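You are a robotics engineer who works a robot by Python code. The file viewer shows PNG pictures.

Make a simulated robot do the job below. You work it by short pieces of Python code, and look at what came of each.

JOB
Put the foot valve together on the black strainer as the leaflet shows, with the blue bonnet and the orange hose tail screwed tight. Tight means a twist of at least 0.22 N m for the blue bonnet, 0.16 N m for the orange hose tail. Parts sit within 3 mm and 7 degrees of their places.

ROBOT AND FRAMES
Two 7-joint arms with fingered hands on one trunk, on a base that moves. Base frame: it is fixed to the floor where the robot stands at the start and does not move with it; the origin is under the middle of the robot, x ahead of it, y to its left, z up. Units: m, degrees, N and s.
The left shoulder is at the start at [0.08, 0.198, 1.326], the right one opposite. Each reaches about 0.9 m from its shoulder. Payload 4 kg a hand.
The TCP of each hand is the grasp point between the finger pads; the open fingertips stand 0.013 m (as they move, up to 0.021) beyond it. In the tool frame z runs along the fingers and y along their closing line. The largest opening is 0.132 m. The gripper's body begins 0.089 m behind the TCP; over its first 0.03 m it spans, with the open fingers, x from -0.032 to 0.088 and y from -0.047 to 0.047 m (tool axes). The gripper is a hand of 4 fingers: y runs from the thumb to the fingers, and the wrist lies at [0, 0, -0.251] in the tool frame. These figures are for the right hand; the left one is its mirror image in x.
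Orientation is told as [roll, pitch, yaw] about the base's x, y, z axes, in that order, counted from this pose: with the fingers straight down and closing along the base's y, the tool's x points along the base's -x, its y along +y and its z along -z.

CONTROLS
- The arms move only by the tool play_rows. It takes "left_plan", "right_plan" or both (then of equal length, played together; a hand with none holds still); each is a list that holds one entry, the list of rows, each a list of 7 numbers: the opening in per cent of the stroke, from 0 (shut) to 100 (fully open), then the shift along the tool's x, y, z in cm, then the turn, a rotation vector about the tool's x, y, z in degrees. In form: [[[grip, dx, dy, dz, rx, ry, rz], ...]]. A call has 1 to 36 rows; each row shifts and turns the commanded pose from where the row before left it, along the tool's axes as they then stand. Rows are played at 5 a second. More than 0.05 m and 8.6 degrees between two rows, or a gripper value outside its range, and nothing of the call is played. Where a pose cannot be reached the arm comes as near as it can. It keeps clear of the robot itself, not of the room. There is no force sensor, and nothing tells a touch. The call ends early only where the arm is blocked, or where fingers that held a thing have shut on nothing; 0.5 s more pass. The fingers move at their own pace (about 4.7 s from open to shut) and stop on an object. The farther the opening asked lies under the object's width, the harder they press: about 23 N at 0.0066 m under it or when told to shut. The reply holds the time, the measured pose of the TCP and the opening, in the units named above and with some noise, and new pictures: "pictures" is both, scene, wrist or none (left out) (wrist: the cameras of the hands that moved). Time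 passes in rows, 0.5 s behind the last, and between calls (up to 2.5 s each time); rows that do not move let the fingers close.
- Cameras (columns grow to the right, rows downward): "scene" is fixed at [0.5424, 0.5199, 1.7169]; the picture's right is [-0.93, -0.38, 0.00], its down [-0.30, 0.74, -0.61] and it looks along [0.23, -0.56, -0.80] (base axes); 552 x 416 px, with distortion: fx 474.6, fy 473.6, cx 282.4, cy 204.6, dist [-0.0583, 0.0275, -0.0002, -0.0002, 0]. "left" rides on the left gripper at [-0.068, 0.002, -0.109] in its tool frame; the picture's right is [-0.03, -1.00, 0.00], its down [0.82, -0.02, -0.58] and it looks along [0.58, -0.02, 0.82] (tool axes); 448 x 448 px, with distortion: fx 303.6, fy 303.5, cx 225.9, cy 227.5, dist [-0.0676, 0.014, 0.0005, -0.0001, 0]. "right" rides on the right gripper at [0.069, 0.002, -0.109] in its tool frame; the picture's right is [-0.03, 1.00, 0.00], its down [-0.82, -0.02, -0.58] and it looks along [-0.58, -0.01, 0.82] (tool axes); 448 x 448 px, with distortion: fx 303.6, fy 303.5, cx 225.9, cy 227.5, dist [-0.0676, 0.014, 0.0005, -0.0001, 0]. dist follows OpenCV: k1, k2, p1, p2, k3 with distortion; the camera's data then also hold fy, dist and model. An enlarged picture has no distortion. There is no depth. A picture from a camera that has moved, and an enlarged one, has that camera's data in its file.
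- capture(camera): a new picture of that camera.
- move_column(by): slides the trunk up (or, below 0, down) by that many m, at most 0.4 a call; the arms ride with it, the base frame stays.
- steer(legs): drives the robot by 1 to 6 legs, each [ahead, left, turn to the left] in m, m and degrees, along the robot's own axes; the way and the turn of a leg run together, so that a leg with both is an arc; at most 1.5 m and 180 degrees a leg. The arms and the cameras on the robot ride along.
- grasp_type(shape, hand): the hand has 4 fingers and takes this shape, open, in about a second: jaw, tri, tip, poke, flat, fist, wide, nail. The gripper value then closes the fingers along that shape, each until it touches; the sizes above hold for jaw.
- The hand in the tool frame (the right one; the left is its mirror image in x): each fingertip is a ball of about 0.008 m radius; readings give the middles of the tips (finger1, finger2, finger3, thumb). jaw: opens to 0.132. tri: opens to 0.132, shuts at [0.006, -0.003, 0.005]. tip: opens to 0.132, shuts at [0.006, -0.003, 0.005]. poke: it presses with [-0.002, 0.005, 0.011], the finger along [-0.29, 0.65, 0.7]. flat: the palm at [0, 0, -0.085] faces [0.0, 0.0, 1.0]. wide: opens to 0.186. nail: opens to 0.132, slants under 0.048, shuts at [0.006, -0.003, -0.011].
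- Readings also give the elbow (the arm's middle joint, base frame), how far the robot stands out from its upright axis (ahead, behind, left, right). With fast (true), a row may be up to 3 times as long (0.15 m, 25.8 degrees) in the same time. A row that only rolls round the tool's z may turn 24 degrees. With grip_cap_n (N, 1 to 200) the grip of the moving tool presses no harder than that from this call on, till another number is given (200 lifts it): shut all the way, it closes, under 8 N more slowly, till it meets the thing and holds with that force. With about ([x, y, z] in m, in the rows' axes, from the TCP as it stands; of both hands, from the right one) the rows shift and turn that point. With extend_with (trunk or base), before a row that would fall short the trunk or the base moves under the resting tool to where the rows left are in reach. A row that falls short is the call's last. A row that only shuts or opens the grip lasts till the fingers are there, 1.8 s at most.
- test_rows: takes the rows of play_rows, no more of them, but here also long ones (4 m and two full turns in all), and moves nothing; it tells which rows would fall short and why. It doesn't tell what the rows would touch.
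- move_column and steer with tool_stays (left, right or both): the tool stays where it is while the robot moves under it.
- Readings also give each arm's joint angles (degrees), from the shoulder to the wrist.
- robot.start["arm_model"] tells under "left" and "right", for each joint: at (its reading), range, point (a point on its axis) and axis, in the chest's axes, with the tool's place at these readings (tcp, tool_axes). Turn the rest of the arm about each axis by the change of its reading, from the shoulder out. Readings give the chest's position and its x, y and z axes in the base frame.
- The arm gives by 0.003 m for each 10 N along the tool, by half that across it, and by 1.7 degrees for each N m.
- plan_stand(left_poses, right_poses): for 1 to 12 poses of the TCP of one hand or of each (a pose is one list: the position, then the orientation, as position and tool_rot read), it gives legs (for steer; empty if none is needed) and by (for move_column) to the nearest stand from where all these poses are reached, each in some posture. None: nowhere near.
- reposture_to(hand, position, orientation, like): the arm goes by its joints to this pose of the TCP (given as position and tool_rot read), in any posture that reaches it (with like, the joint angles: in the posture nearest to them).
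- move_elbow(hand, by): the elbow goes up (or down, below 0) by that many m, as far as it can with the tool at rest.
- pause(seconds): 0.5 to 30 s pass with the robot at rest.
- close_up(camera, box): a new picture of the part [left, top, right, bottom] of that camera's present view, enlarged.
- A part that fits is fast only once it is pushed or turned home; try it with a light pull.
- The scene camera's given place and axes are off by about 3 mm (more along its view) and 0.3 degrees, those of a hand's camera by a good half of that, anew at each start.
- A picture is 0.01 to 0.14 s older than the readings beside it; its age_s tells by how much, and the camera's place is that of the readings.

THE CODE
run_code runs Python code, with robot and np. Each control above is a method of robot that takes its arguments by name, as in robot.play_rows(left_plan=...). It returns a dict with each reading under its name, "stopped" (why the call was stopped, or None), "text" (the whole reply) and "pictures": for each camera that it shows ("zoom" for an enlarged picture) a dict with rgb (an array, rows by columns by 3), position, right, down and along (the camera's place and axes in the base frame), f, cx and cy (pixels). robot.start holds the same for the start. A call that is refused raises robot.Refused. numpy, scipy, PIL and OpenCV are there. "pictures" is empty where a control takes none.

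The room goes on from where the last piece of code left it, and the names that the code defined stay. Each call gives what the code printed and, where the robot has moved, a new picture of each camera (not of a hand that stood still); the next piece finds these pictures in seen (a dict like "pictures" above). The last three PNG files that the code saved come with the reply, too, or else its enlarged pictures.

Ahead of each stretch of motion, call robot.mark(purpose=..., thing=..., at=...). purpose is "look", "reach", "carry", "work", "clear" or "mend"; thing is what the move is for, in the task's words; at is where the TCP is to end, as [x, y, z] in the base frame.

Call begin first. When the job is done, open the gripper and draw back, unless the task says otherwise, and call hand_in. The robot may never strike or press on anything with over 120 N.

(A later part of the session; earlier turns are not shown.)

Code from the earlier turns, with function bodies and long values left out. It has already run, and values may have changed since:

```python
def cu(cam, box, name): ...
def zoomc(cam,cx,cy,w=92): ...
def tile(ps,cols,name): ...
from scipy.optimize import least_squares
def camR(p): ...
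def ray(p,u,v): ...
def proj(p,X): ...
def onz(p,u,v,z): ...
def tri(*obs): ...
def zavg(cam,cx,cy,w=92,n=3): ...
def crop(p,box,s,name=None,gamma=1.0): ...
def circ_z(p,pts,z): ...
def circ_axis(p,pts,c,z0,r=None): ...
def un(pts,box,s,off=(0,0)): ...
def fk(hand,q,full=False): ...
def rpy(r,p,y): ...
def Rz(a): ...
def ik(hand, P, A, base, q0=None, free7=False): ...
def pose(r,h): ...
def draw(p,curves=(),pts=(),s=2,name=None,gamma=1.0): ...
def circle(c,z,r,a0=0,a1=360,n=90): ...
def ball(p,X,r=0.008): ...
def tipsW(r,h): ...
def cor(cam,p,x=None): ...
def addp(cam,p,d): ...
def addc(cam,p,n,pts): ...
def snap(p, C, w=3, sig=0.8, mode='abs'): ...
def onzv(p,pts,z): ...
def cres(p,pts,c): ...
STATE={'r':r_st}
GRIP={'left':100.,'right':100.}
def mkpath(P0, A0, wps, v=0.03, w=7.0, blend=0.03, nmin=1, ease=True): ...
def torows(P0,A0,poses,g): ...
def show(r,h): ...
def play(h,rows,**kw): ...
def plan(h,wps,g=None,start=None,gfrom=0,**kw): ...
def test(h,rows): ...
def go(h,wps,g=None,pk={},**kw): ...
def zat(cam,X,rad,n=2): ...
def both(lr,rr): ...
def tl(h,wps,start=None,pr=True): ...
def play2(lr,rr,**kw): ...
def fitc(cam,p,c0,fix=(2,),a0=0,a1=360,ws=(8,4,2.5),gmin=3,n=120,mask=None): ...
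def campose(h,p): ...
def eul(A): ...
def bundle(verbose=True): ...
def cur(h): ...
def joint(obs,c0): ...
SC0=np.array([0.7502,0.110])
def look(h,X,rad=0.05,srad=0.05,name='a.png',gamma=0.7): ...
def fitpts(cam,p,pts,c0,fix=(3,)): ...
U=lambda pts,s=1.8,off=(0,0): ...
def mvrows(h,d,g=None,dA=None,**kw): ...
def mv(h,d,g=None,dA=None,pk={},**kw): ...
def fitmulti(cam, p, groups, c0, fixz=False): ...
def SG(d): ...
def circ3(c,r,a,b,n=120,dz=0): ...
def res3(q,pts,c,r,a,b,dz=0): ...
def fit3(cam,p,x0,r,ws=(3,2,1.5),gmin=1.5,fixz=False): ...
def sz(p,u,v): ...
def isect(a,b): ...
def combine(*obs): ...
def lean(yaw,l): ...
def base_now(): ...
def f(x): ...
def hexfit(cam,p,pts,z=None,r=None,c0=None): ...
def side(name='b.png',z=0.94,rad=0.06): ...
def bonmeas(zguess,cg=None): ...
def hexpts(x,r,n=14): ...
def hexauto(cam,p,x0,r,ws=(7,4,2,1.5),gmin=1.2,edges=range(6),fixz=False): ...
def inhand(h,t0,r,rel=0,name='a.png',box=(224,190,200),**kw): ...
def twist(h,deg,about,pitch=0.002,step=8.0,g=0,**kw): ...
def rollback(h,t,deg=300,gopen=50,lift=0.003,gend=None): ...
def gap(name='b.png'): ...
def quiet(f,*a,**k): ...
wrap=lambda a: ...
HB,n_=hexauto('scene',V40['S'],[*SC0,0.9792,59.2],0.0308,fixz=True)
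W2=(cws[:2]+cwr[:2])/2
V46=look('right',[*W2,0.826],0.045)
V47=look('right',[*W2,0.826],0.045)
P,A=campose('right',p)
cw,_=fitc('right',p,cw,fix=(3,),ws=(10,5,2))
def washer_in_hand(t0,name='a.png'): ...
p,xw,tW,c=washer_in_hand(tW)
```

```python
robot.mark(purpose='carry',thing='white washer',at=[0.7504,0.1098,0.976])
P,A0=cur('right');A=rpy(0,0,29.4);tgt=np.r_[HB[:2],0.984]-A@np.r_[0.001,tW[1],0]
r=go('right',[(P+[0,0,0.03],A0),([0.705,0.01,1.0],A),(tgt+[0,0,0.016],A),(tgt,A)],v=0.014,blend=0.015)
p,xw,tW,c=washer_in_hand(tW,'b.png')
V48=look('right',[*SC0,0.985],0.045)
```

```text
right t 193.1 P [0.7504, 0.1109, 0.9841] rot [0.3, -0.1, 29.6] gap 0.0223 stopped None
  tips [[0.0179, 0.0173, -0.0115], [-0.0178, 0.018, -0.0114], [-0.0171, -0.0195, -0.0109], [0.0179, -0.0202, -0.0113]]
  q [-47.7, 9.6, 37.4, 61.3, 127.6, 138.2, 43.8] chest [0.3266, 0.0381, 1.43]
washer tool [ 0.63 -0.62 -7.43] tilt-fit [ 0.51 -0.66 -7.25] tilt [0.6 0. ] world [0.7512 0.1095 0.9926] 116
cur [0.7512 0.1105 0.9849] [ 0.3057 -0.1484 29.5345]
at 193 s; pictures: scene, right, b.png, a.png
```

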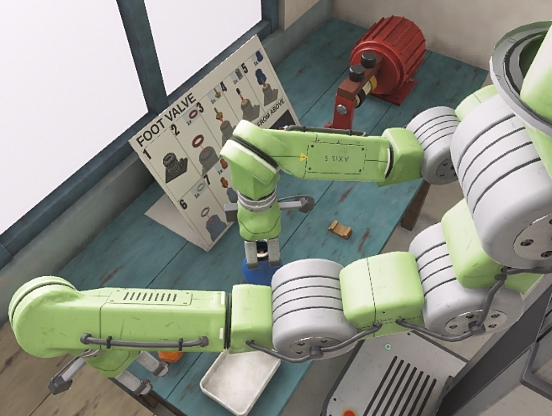

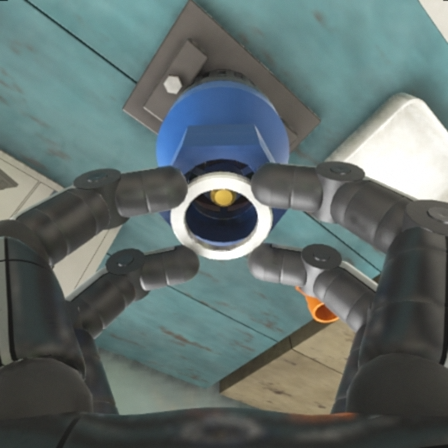

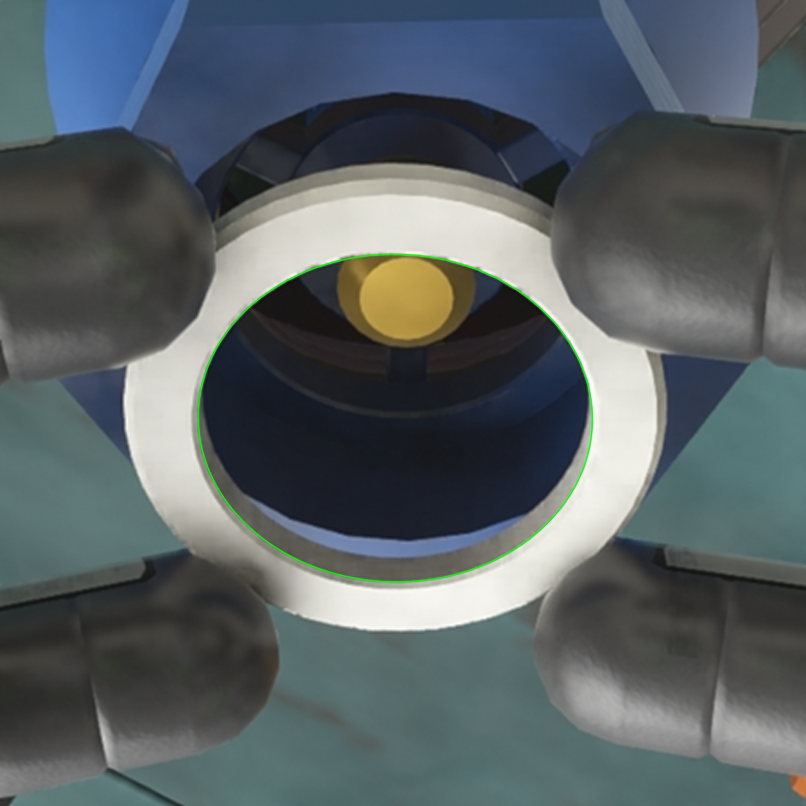

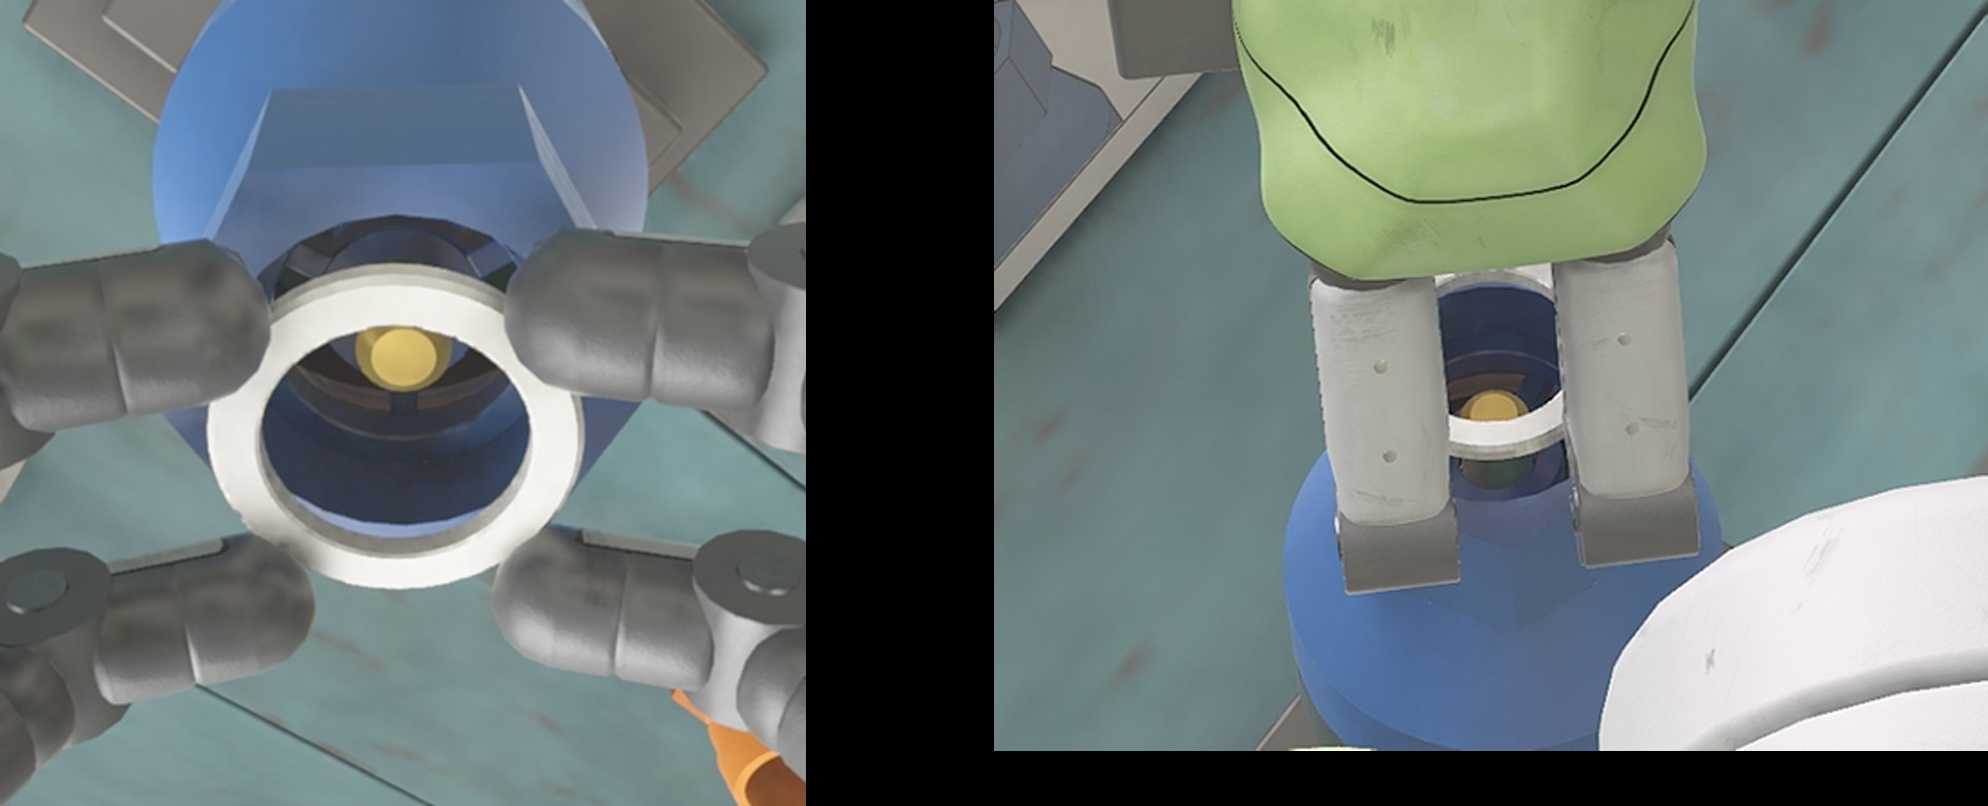

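```python
def washer_off(name='a.png'):
    global tW
    p,xw,tW,c=washer_in_hand(tW,name)
    ph=zat('right',[*SC0,0.982],0.045,3);qh=cor('right',ph)
    xb,n=hexauto('right',ph,HB,0.0308,ws=(7,4,2,1.5),gmin=1.5);print('bonnet in hand cam',xb,n)
    S=zat('scene',[*SC0,0.985],0.04,4);qs=cor('scene',S)
    d0=c[:3]-xb[:3]
    # scene: the washer's inner edge on the near side, its lower inner edge on the far side
    cc=HB[:3]+d0
    for w in (5,3,2):
        pn,G=snap(qs,circle(cc,cc[2],0.0148,117-36,117+36,40),w);pn=pn[G>8]
        pf,G=snap(qs,circle(cc,cc[2]-0.0026,0.0148,297-36,297+36,40),w);pf=pf[G>8]
        s=least_squares(lambda y:np.r_[cres(qs,pn,np.r_[y[:2],cc[2],0.0148]),cres(qs,pf,np.r_[y[:2],cc[2]-y[2],0.0148])]*1000,[*cc[:2],0.0026],loss='cauchy',f_scale=0.1,x_scale=0.001);cc[:2]=s.x[:2]
    print('hand',(d0*1000).round(2),'scene',((cc-HB[:3])*1000).round(2),s.x[2],np.std(s.fun))
    q1=dict(qh);q1['position']=qh['position']+HB[:3]-xb[:3]
    X,e=tri((q1,*proj(qh,c[:3])[0]),(qs,*proj(qs,cc)[0]));print('tri',((X-HB[:3])*1000).round(2),e)
    tile([draw(qh,hexpts(xb,0.0308)+[circle(xb,xb[2],0.0213),circle(c,c[2],c[3])],s=1.8,gamma=.6),draw(qs,[circle(cc,cc[2],0.0148),circle(HB,HB[2],0.0213)],s=1.8,gamma=.6)],2,name)
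    return X-HB[:3]
off=washer_off()
```

```text
washer tool [ 0.63 -0.62 -7.43] tilt-fit [ 0.51 -0.66 -7.25] tilt [0.7 0. ] world [0.7512 0.1095 0.9926] 116
bonnet in hand cam [ 0.751   0.11    0.979  59.1977] 48
hand [ 0.2  -0.46 13.58] scene [ 0.12 -0.75 13.58] 0.0034555387728833873 0.11129414468599458
tri [ 0.02 -0.56 13.89] [np.float64(1.2158061969490968e-05), np.float64(1.215806196944634e-05)]
at 193 s; pictures: a.png
```

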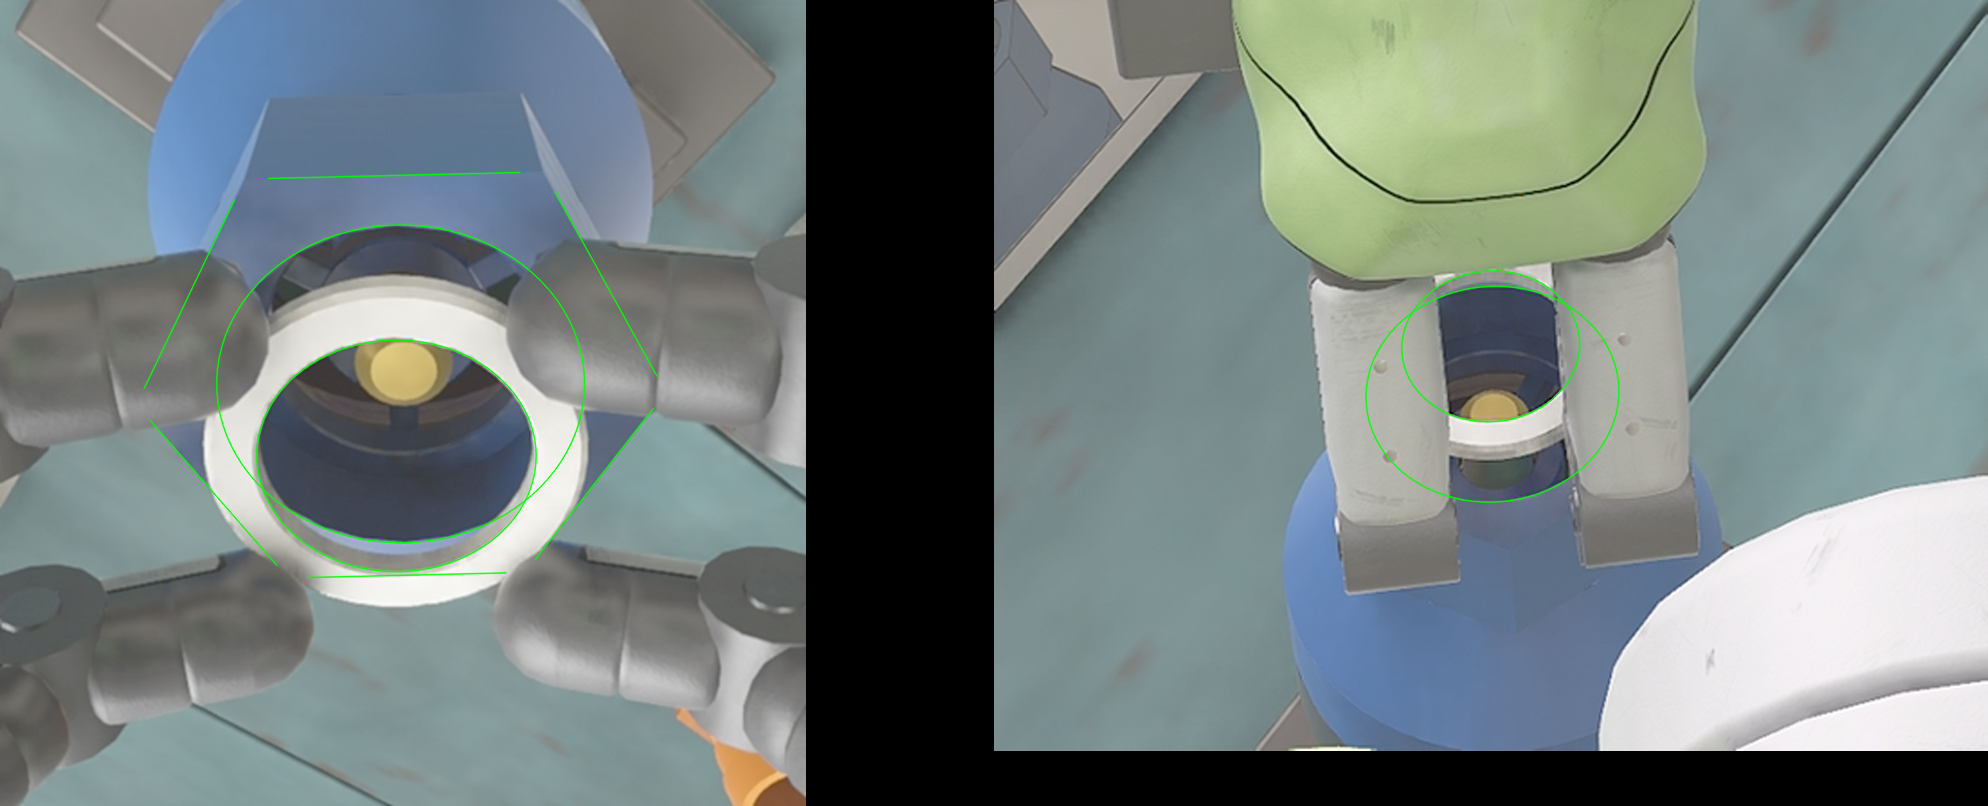

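```python
r=mv('right',[0,0.0005,-0.009],v=0.003)
off=washer_off()
```

```text
right t 194.6 P [0.7498, 0.1115, 0.9778] rot [0.3, -0.2, 29.6] gap 0.0223 stopped None
  tips [[0.0179, 0.0173, -0.0115], [-0.0178, 0.018, -0.0114], [-0.0171, -0.0195, -0.0109], [0.0179, -0.0202, -0.0113]]
  q [-47.8, 9.9, 35.6, 61.7, 129.2, 136.0, 45.4] chest [0.3267, 0.0383, 1.43]
washer tool [ 0.57 -0.59 -7.39] tilt-fit [ 0.52 -0.62 -7.31] tilt [0.5 0.1] world [0.7503 0.1107 0.982 ] 118
bonnet in hand cam [ 0.7505  0.1105  0.9781 59.3299] 47
hand [-0.17  0.23  3.95] scene [-0.24 -0.13  3.95] 0.0033556906204329187 0.07652946522942342
tri [-0.38  0.1   4.34] [np.float64(2.5883477940507103e-05), np.float64(2.588347794039976e-05)]
at 195 s; pictures: scene, right, a.png
```

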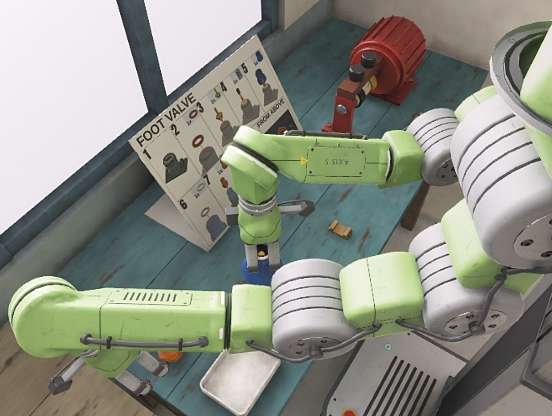

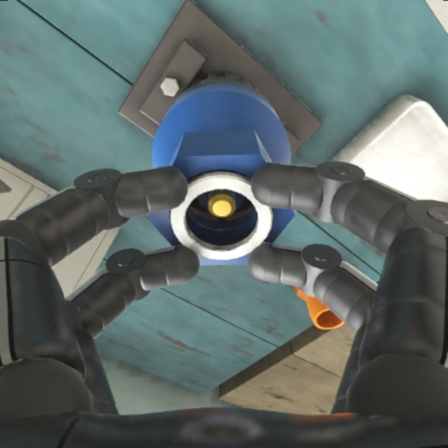

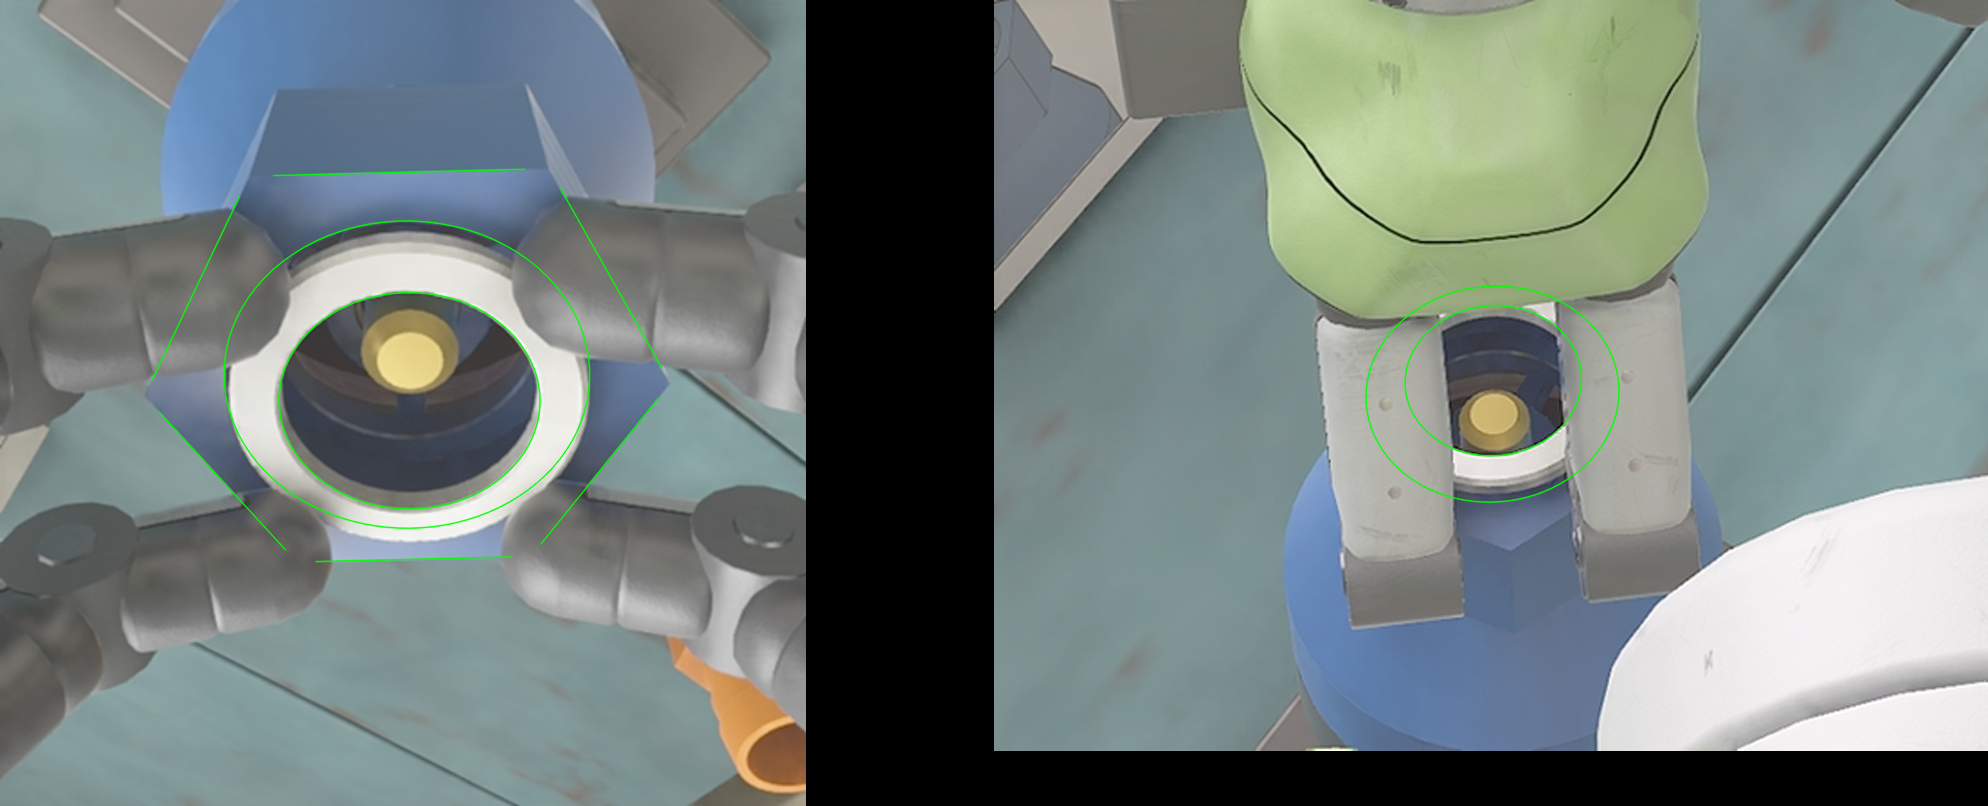

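```python
robot.mark(purpose='clear',thing='white washer',at=[0.75,0.11,1.0])
r=play('right',[[27,0,0,0,0,0,0]])
V49=look('right',[*SC0,0.975],0.04)
```

```text
right t 196.0 P [0.7502, 0.1119, 0.9782] rot [0.3, -0.2, 29.6] gap 0.0365 stopped None
  tips [[0.0183, 0.0248, -0.0112], [-0.0176, 0.0259, -0.0114], [-0.0171, -0.0258, -0.0112], [0.0175, -0.0272, -0.0109]]
  q [-47.8, 10.1, 35.5, 61.6, 129.2, 136.0, 45.5] chest [0.3263, 0.0382, 1.43]
cur [0.7508 0.112  0.9759] [ 0.2408 -0.2464 29.5334]
at 196 s; pictures: scene, right, a.png
```

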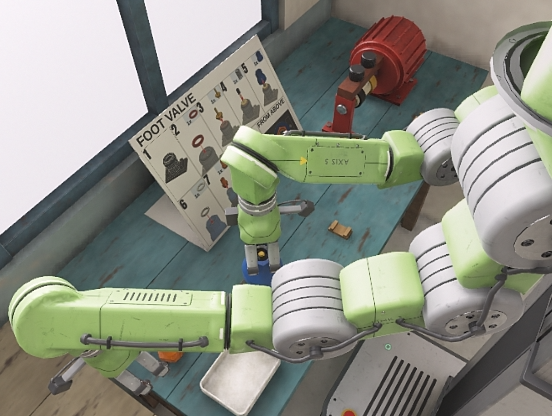

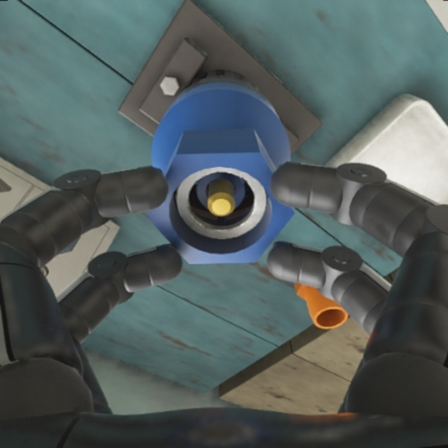

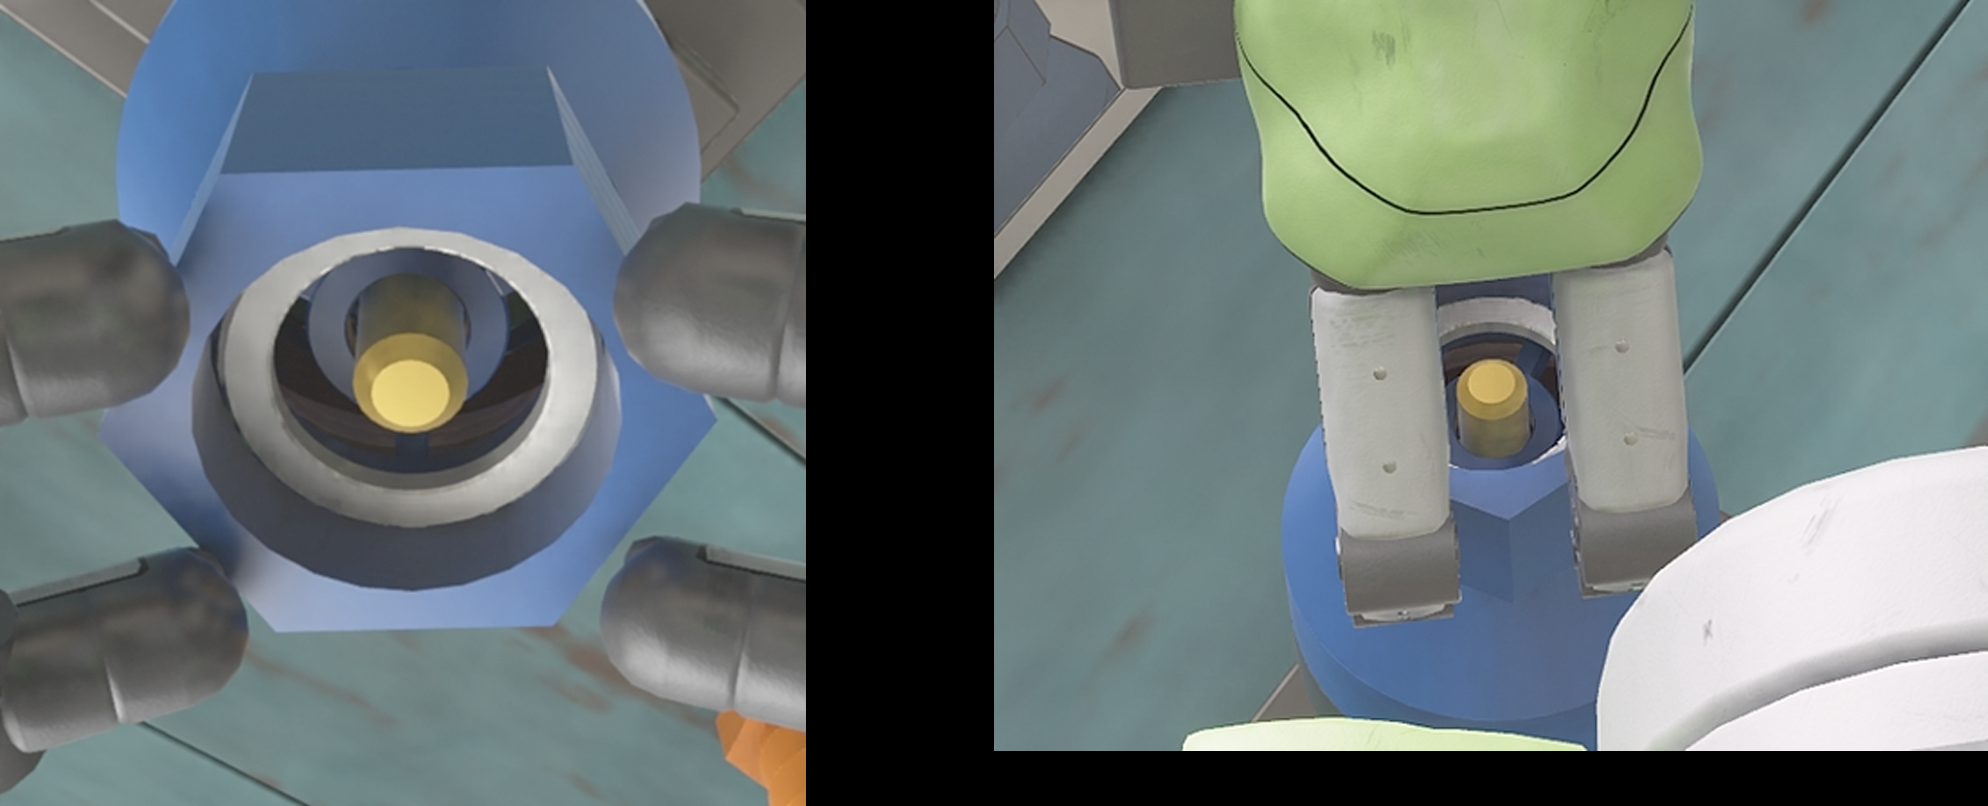

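```python
p=V49['h'];xb,n=hexauto('right',p,HB,0.0308)
c,pts=fitc('right',p,[*xb[:2],xb[2]-0.011,0.01485],fix=(3,),ws=(5,3,2));x=fit3('right',p,[*c[:3],0,0],0.01485,ws=(2,1.5),gmin=3)
print('washer in bonnet',((c[:3]-xb[:3])*1000).round(2),((x[:3]-xb[:3])*1000).round(2),x[3:])
co=fitpts('right',p,U([(225,355),(250,437),(320,503),(412,526),(500,503),(570,437),(598,352)]),[*xb[:2],xb[2]-0.011,0.0204]);print((co[:3]-xb[:3])*1000)
pt=zat('left',[0.862,0.296,0.86],0.05,3);draw(pt,s=1.8,name='a.png',gamma=0.8);None
```

```text
fit [0.7509 0.1111 0.9673 0.0149] inl 110 / 116 rms 0.056
  fit3 [ 0.751   0.1111  0.9672  0.334  -0.0306] n 153 med 0.036
washer in bonnet [  0.39   0.63 -10.88] [  0.43   0.63 -10.93] [ 0.334  -0.0306]
  pts [0.7535 0.1125 0.9625 0.0204] rms 0.313
[  2.9471   2.0266 -15.6761]
at 196 s; pictures: a.png
```

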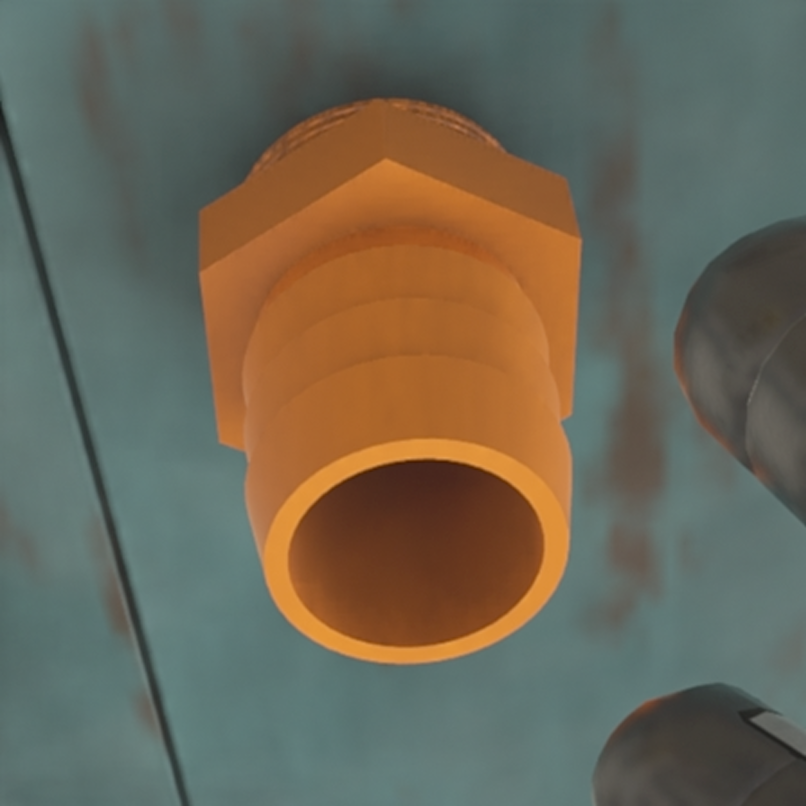

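```python
ql=cor('left',pt)
ht=hexfit('left',pt,U([(219,441),(200,273),(387,158),(582,239),(571,414)]),r=0.02765,c0=0.847)
print('hex low',circ_axis(ql,U([(199,211),(566,177),(381,98)]),ht[:2],0.833,ht[3]))
print('top out',circ_axis(ql,U([(263,555),(310,470),(420,437),(525,468),(569,545),(520,630),(412,664),(305,632)]),ht[:2],0.89))
print('top in',circ_axis(ql,U([(288,558),(328,487),(420,459),(507,484),(544,548),(505,618),(413,647),(324,621)]),ht[:2],0.89))
print('barb',circ_axis(ql,U([(245,490),(300,392),(415,354),(525,390),(572,480)]),ht[:2],0.88))
print('thread',circ_axis(ql,U([(250,173),(300,121),(400,98),(460,114),(503,148)]),ht[:2],0.825))
TAIL=ht[:2].copy();yT=ht[4]+90
robot.mark(purpose='reach',thing='orange hose tail',at=[float(TAIL[0]),float(TAIL[1]),0.848])
r=robot.grasp_type(shape='jaw',hand='left');STATE['r']=r;GRIP['left']=100
P,A0=cur('right')
rr=plan('right',[(P+[0,0,0.035],A0),([0.70,-0.13,1.03],lean(78,-14))],v=0.016,blend=0.012)
lr=plan('left',[([*TAIL,0.925],rpy(0,0,yT))],g=44,v=0.008,nmin=len(rr))
r=play2(lr,rr)
V50=look('left',[*TAIL,0.865],0.05)
V50['R']=zat('right',[*SC0,0.985],0.05);V50['S']=zat('scene',[*SC0,0.97],0.04);tile([draw(V50['R'],s=1.6,gamma=.7),draw(V50['S'],s=1.6,gamma=.7)],2,'b.png')
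```

```text
hex [0.8618 0.2954] z 0.8460 r 0.0277 ang 15.2 e 0.08
hex low (np.float64(0.8320285033677838), np.float64(0.027650000000000813), np.float64(5.4058860883083986e-05))
top out (np.float64(0.8868203317631225), np.float64(0.017877002020053916), np.float64(0.0003037953437666845))
top in (np.float64(0.8869286670743963), np.float64(0.014885309013055294), np.float64(0.00023191720143791287))
barb (np.float64(0.8744509201209199), np.float64(0.01966011066855015), np.float64(0.00022243965698982412))
thread (np.float64(0.8193015773571752), np.float64(0.020449519801835653), np.float64(0.00012081017435890622))
left t 202.0 P [0.8628, 0.2955, 0.9281] rot [0.0, 0.2, 105.3] gap 0.0578 stopped None
  tips [[-0.0183, 0.0374, 0.0051], [0.0182, 0.0365, 0.0053], [0.0185, -0.0372, 0.0054], [-0.019, -0.037, 0.0048]]
  q [22.8, -5.3, 44.4, 61.8, 136.0, 125.7, -40.0] chest [0.327, 0.0378, 1.4325]
right t 202.0 P [0.7001, -0.1306, 1.0305] rot [-0.3, -13.9, 77.8] gap 0.0362 stopped None
  tips [[0.0183, 0.0248, -0.0112], [-0.0176, 0.0259, -0.0114], [-0.0171, -0.0258, -0.0112], [0.0176, -0.0266, -0.0105]]
  q [-8.6, -35.6, 71.4, 78.9, 136.6, 145.4, -43.2] chest [0.327, 0.0378, 1.4325]
cur [0.8616 0.2958 0.9282] [ -0.0771   0.179  105.3059]
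at 202 s; pictures: scene, right, left, a.png, b.png
```

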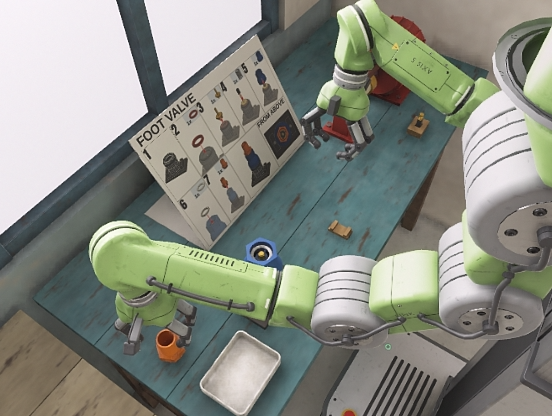

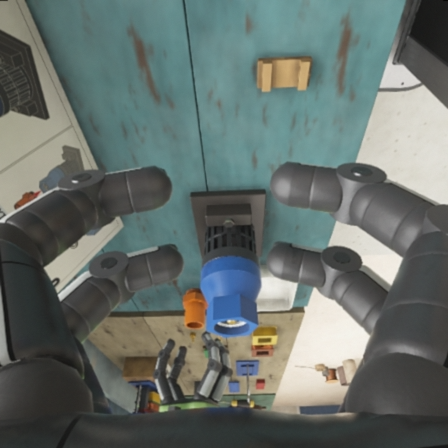

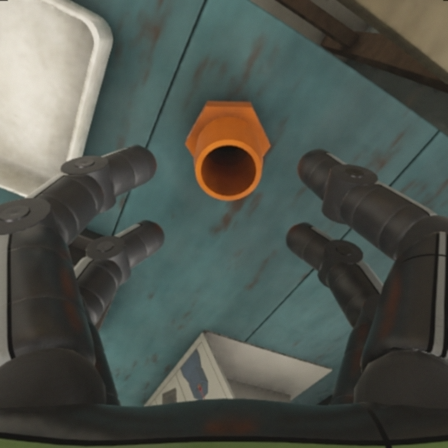

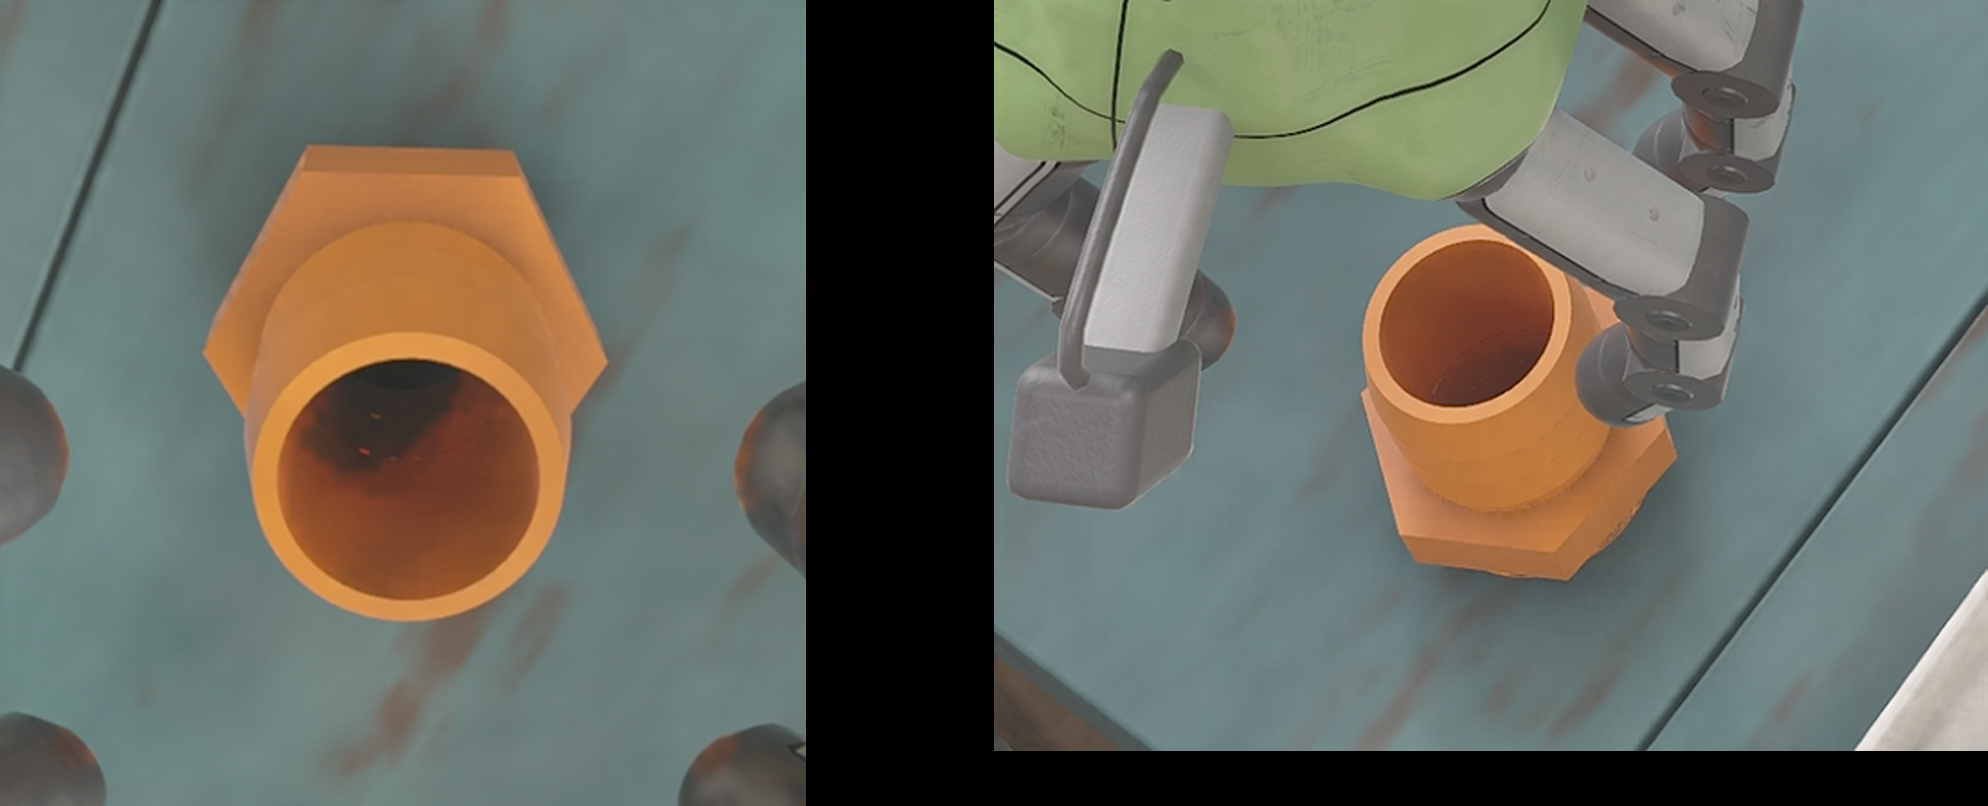

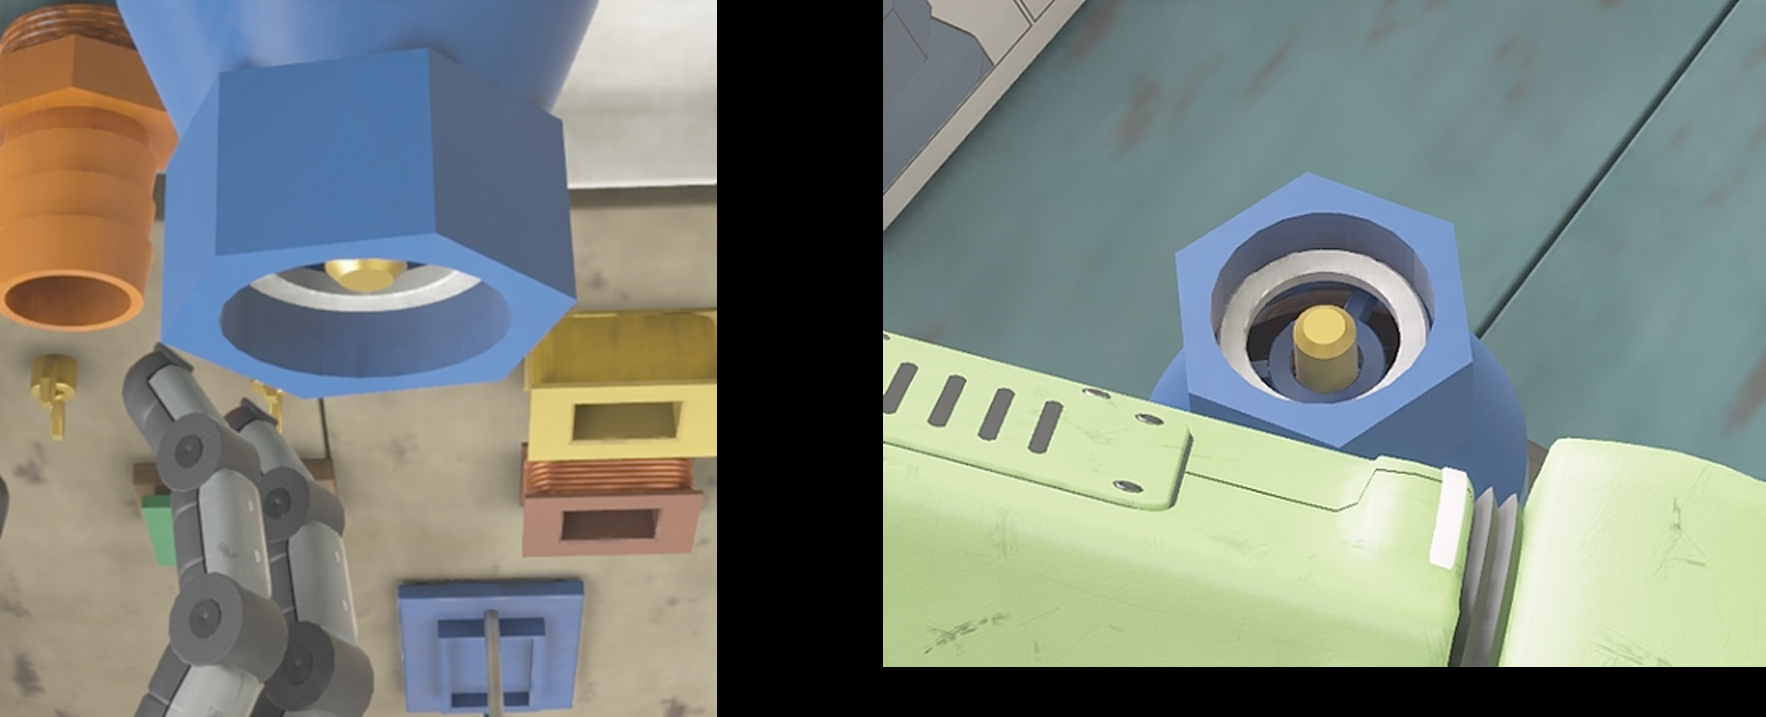

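```python
def tailfit(p,x0,name=None,ws=(8,4,2,1.5)):
    # x0: hex-top centre and corner angle; uses the barb's top circle (41 mm higher) and the three near hex edges
    q=cor('left',p);x=np.array(x0,float);Rc=camR(q);o=q['position'];r_=0.02765
    azc=np.degrees(np.arctan2(*(o[:2]-x[:2])[::-1]))
    for w in ws:
        obs=[]
        for k,C in enumerate(hexpts(x,r_)):
            if abs(wrap(x[3]+60*k+30-azc))>75: continue
            pts,G=snap(q,C,min(w,5))
            if len(pts): obs+=[(k,*u) for u in pts[G>1.2]]
        obs=np.array(obs);d=np.c_[(obs[:,1]-q['cx'])/q['f'],(obs[:,2]-q['cy'])/q['f'],np.ones(len(obs))]@Rc
        pi_,G=snap(q,circle(x,x[2]+0.0412,0.0149,n=50),w);pi_=pi_[G>3]
        def f(y):
            P=o+d*((y[2]-o[2])/d[:,2])[:,None];a=np.radians(y[3]+60*obs[:,0]+30)
            return np.r_[((P[:,0]-y[0])*np.cos(a)+(P[:,1]-y[1])*np.sin(a)-r_*np.sqrt(3)/2),cres(q,pi_,np.r_[y[:2],y[2]+0.0412,0.0149])]*1000
        s=least_squares(f,x,loss='cauchy',f_scale=0.4 if w>3 else 0.15,x_scale=[.001,.001,.001,1]);x=s.x
    if name: draw(q,hexpts(x,r_)+[circle(x,x[2]+0.0412,0.0149)],s=1.8,name=name,gamma=.8)
    P,A=campose('left',p);t=A.T@(x[:3]-P);rel=(x[3]-eul(A)[2]-90+30)%60-30
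    print('tail in tool',(t*1000).round(2),'rel %.2f'%rel,'inl',(np.abs(s.fun)<0.2).sum(),'/',len(s.fun),'world',x)
    return x,t,rel
xt,tT,relT=tailfit(V50['h'],[*TAIL,0.846,15.2],'b.png')
P,A=campose('left',V50['h'])
r=mv('left',xt[:3]-P,dA=rpy(0,0,xt[3]+90)@A.T,v=0.011)
V51=look('left',[*TAIL,0.862],0.05,name='c.png')
xt,tT,relT=tailfit(V51['h'],xt,'a.png')
```

```text
tail in tool [ 0.02 -0.76 81.58] rel 0.27 inl 78 / 82 world [ 0.8621  0.2959  0.8466 15.5789]
left t 204.4 P [0.8624, 0.2942, 0.8468] rot [-0.1, 0.1, 105.4] gap 0.058 stopped None
  tips [[-0.0183, 0.0374, 0.0051], [0.0182, 0.0365, 0.0053], [0.018, -0.0376, 0.0061], [-0.019, -0.037, 0.0048]]
  q [22.6, 0.8, 31.1, 56.9, 145.8, 107.7, -29.9] chest [0.3271, 0.0379, 1.4325]
cur [0.8623 0.2953 0.8469] [ -0.0522   0.1621 105.3171]
tail in tool [-1.61 -0.27  0.02] rel 0.08 inl 87 / 89 world [ 0.8621  0.2973  0.8469 15.3692]
at 204 s; pictures: scene, left, b.png, c.png, a.png
```

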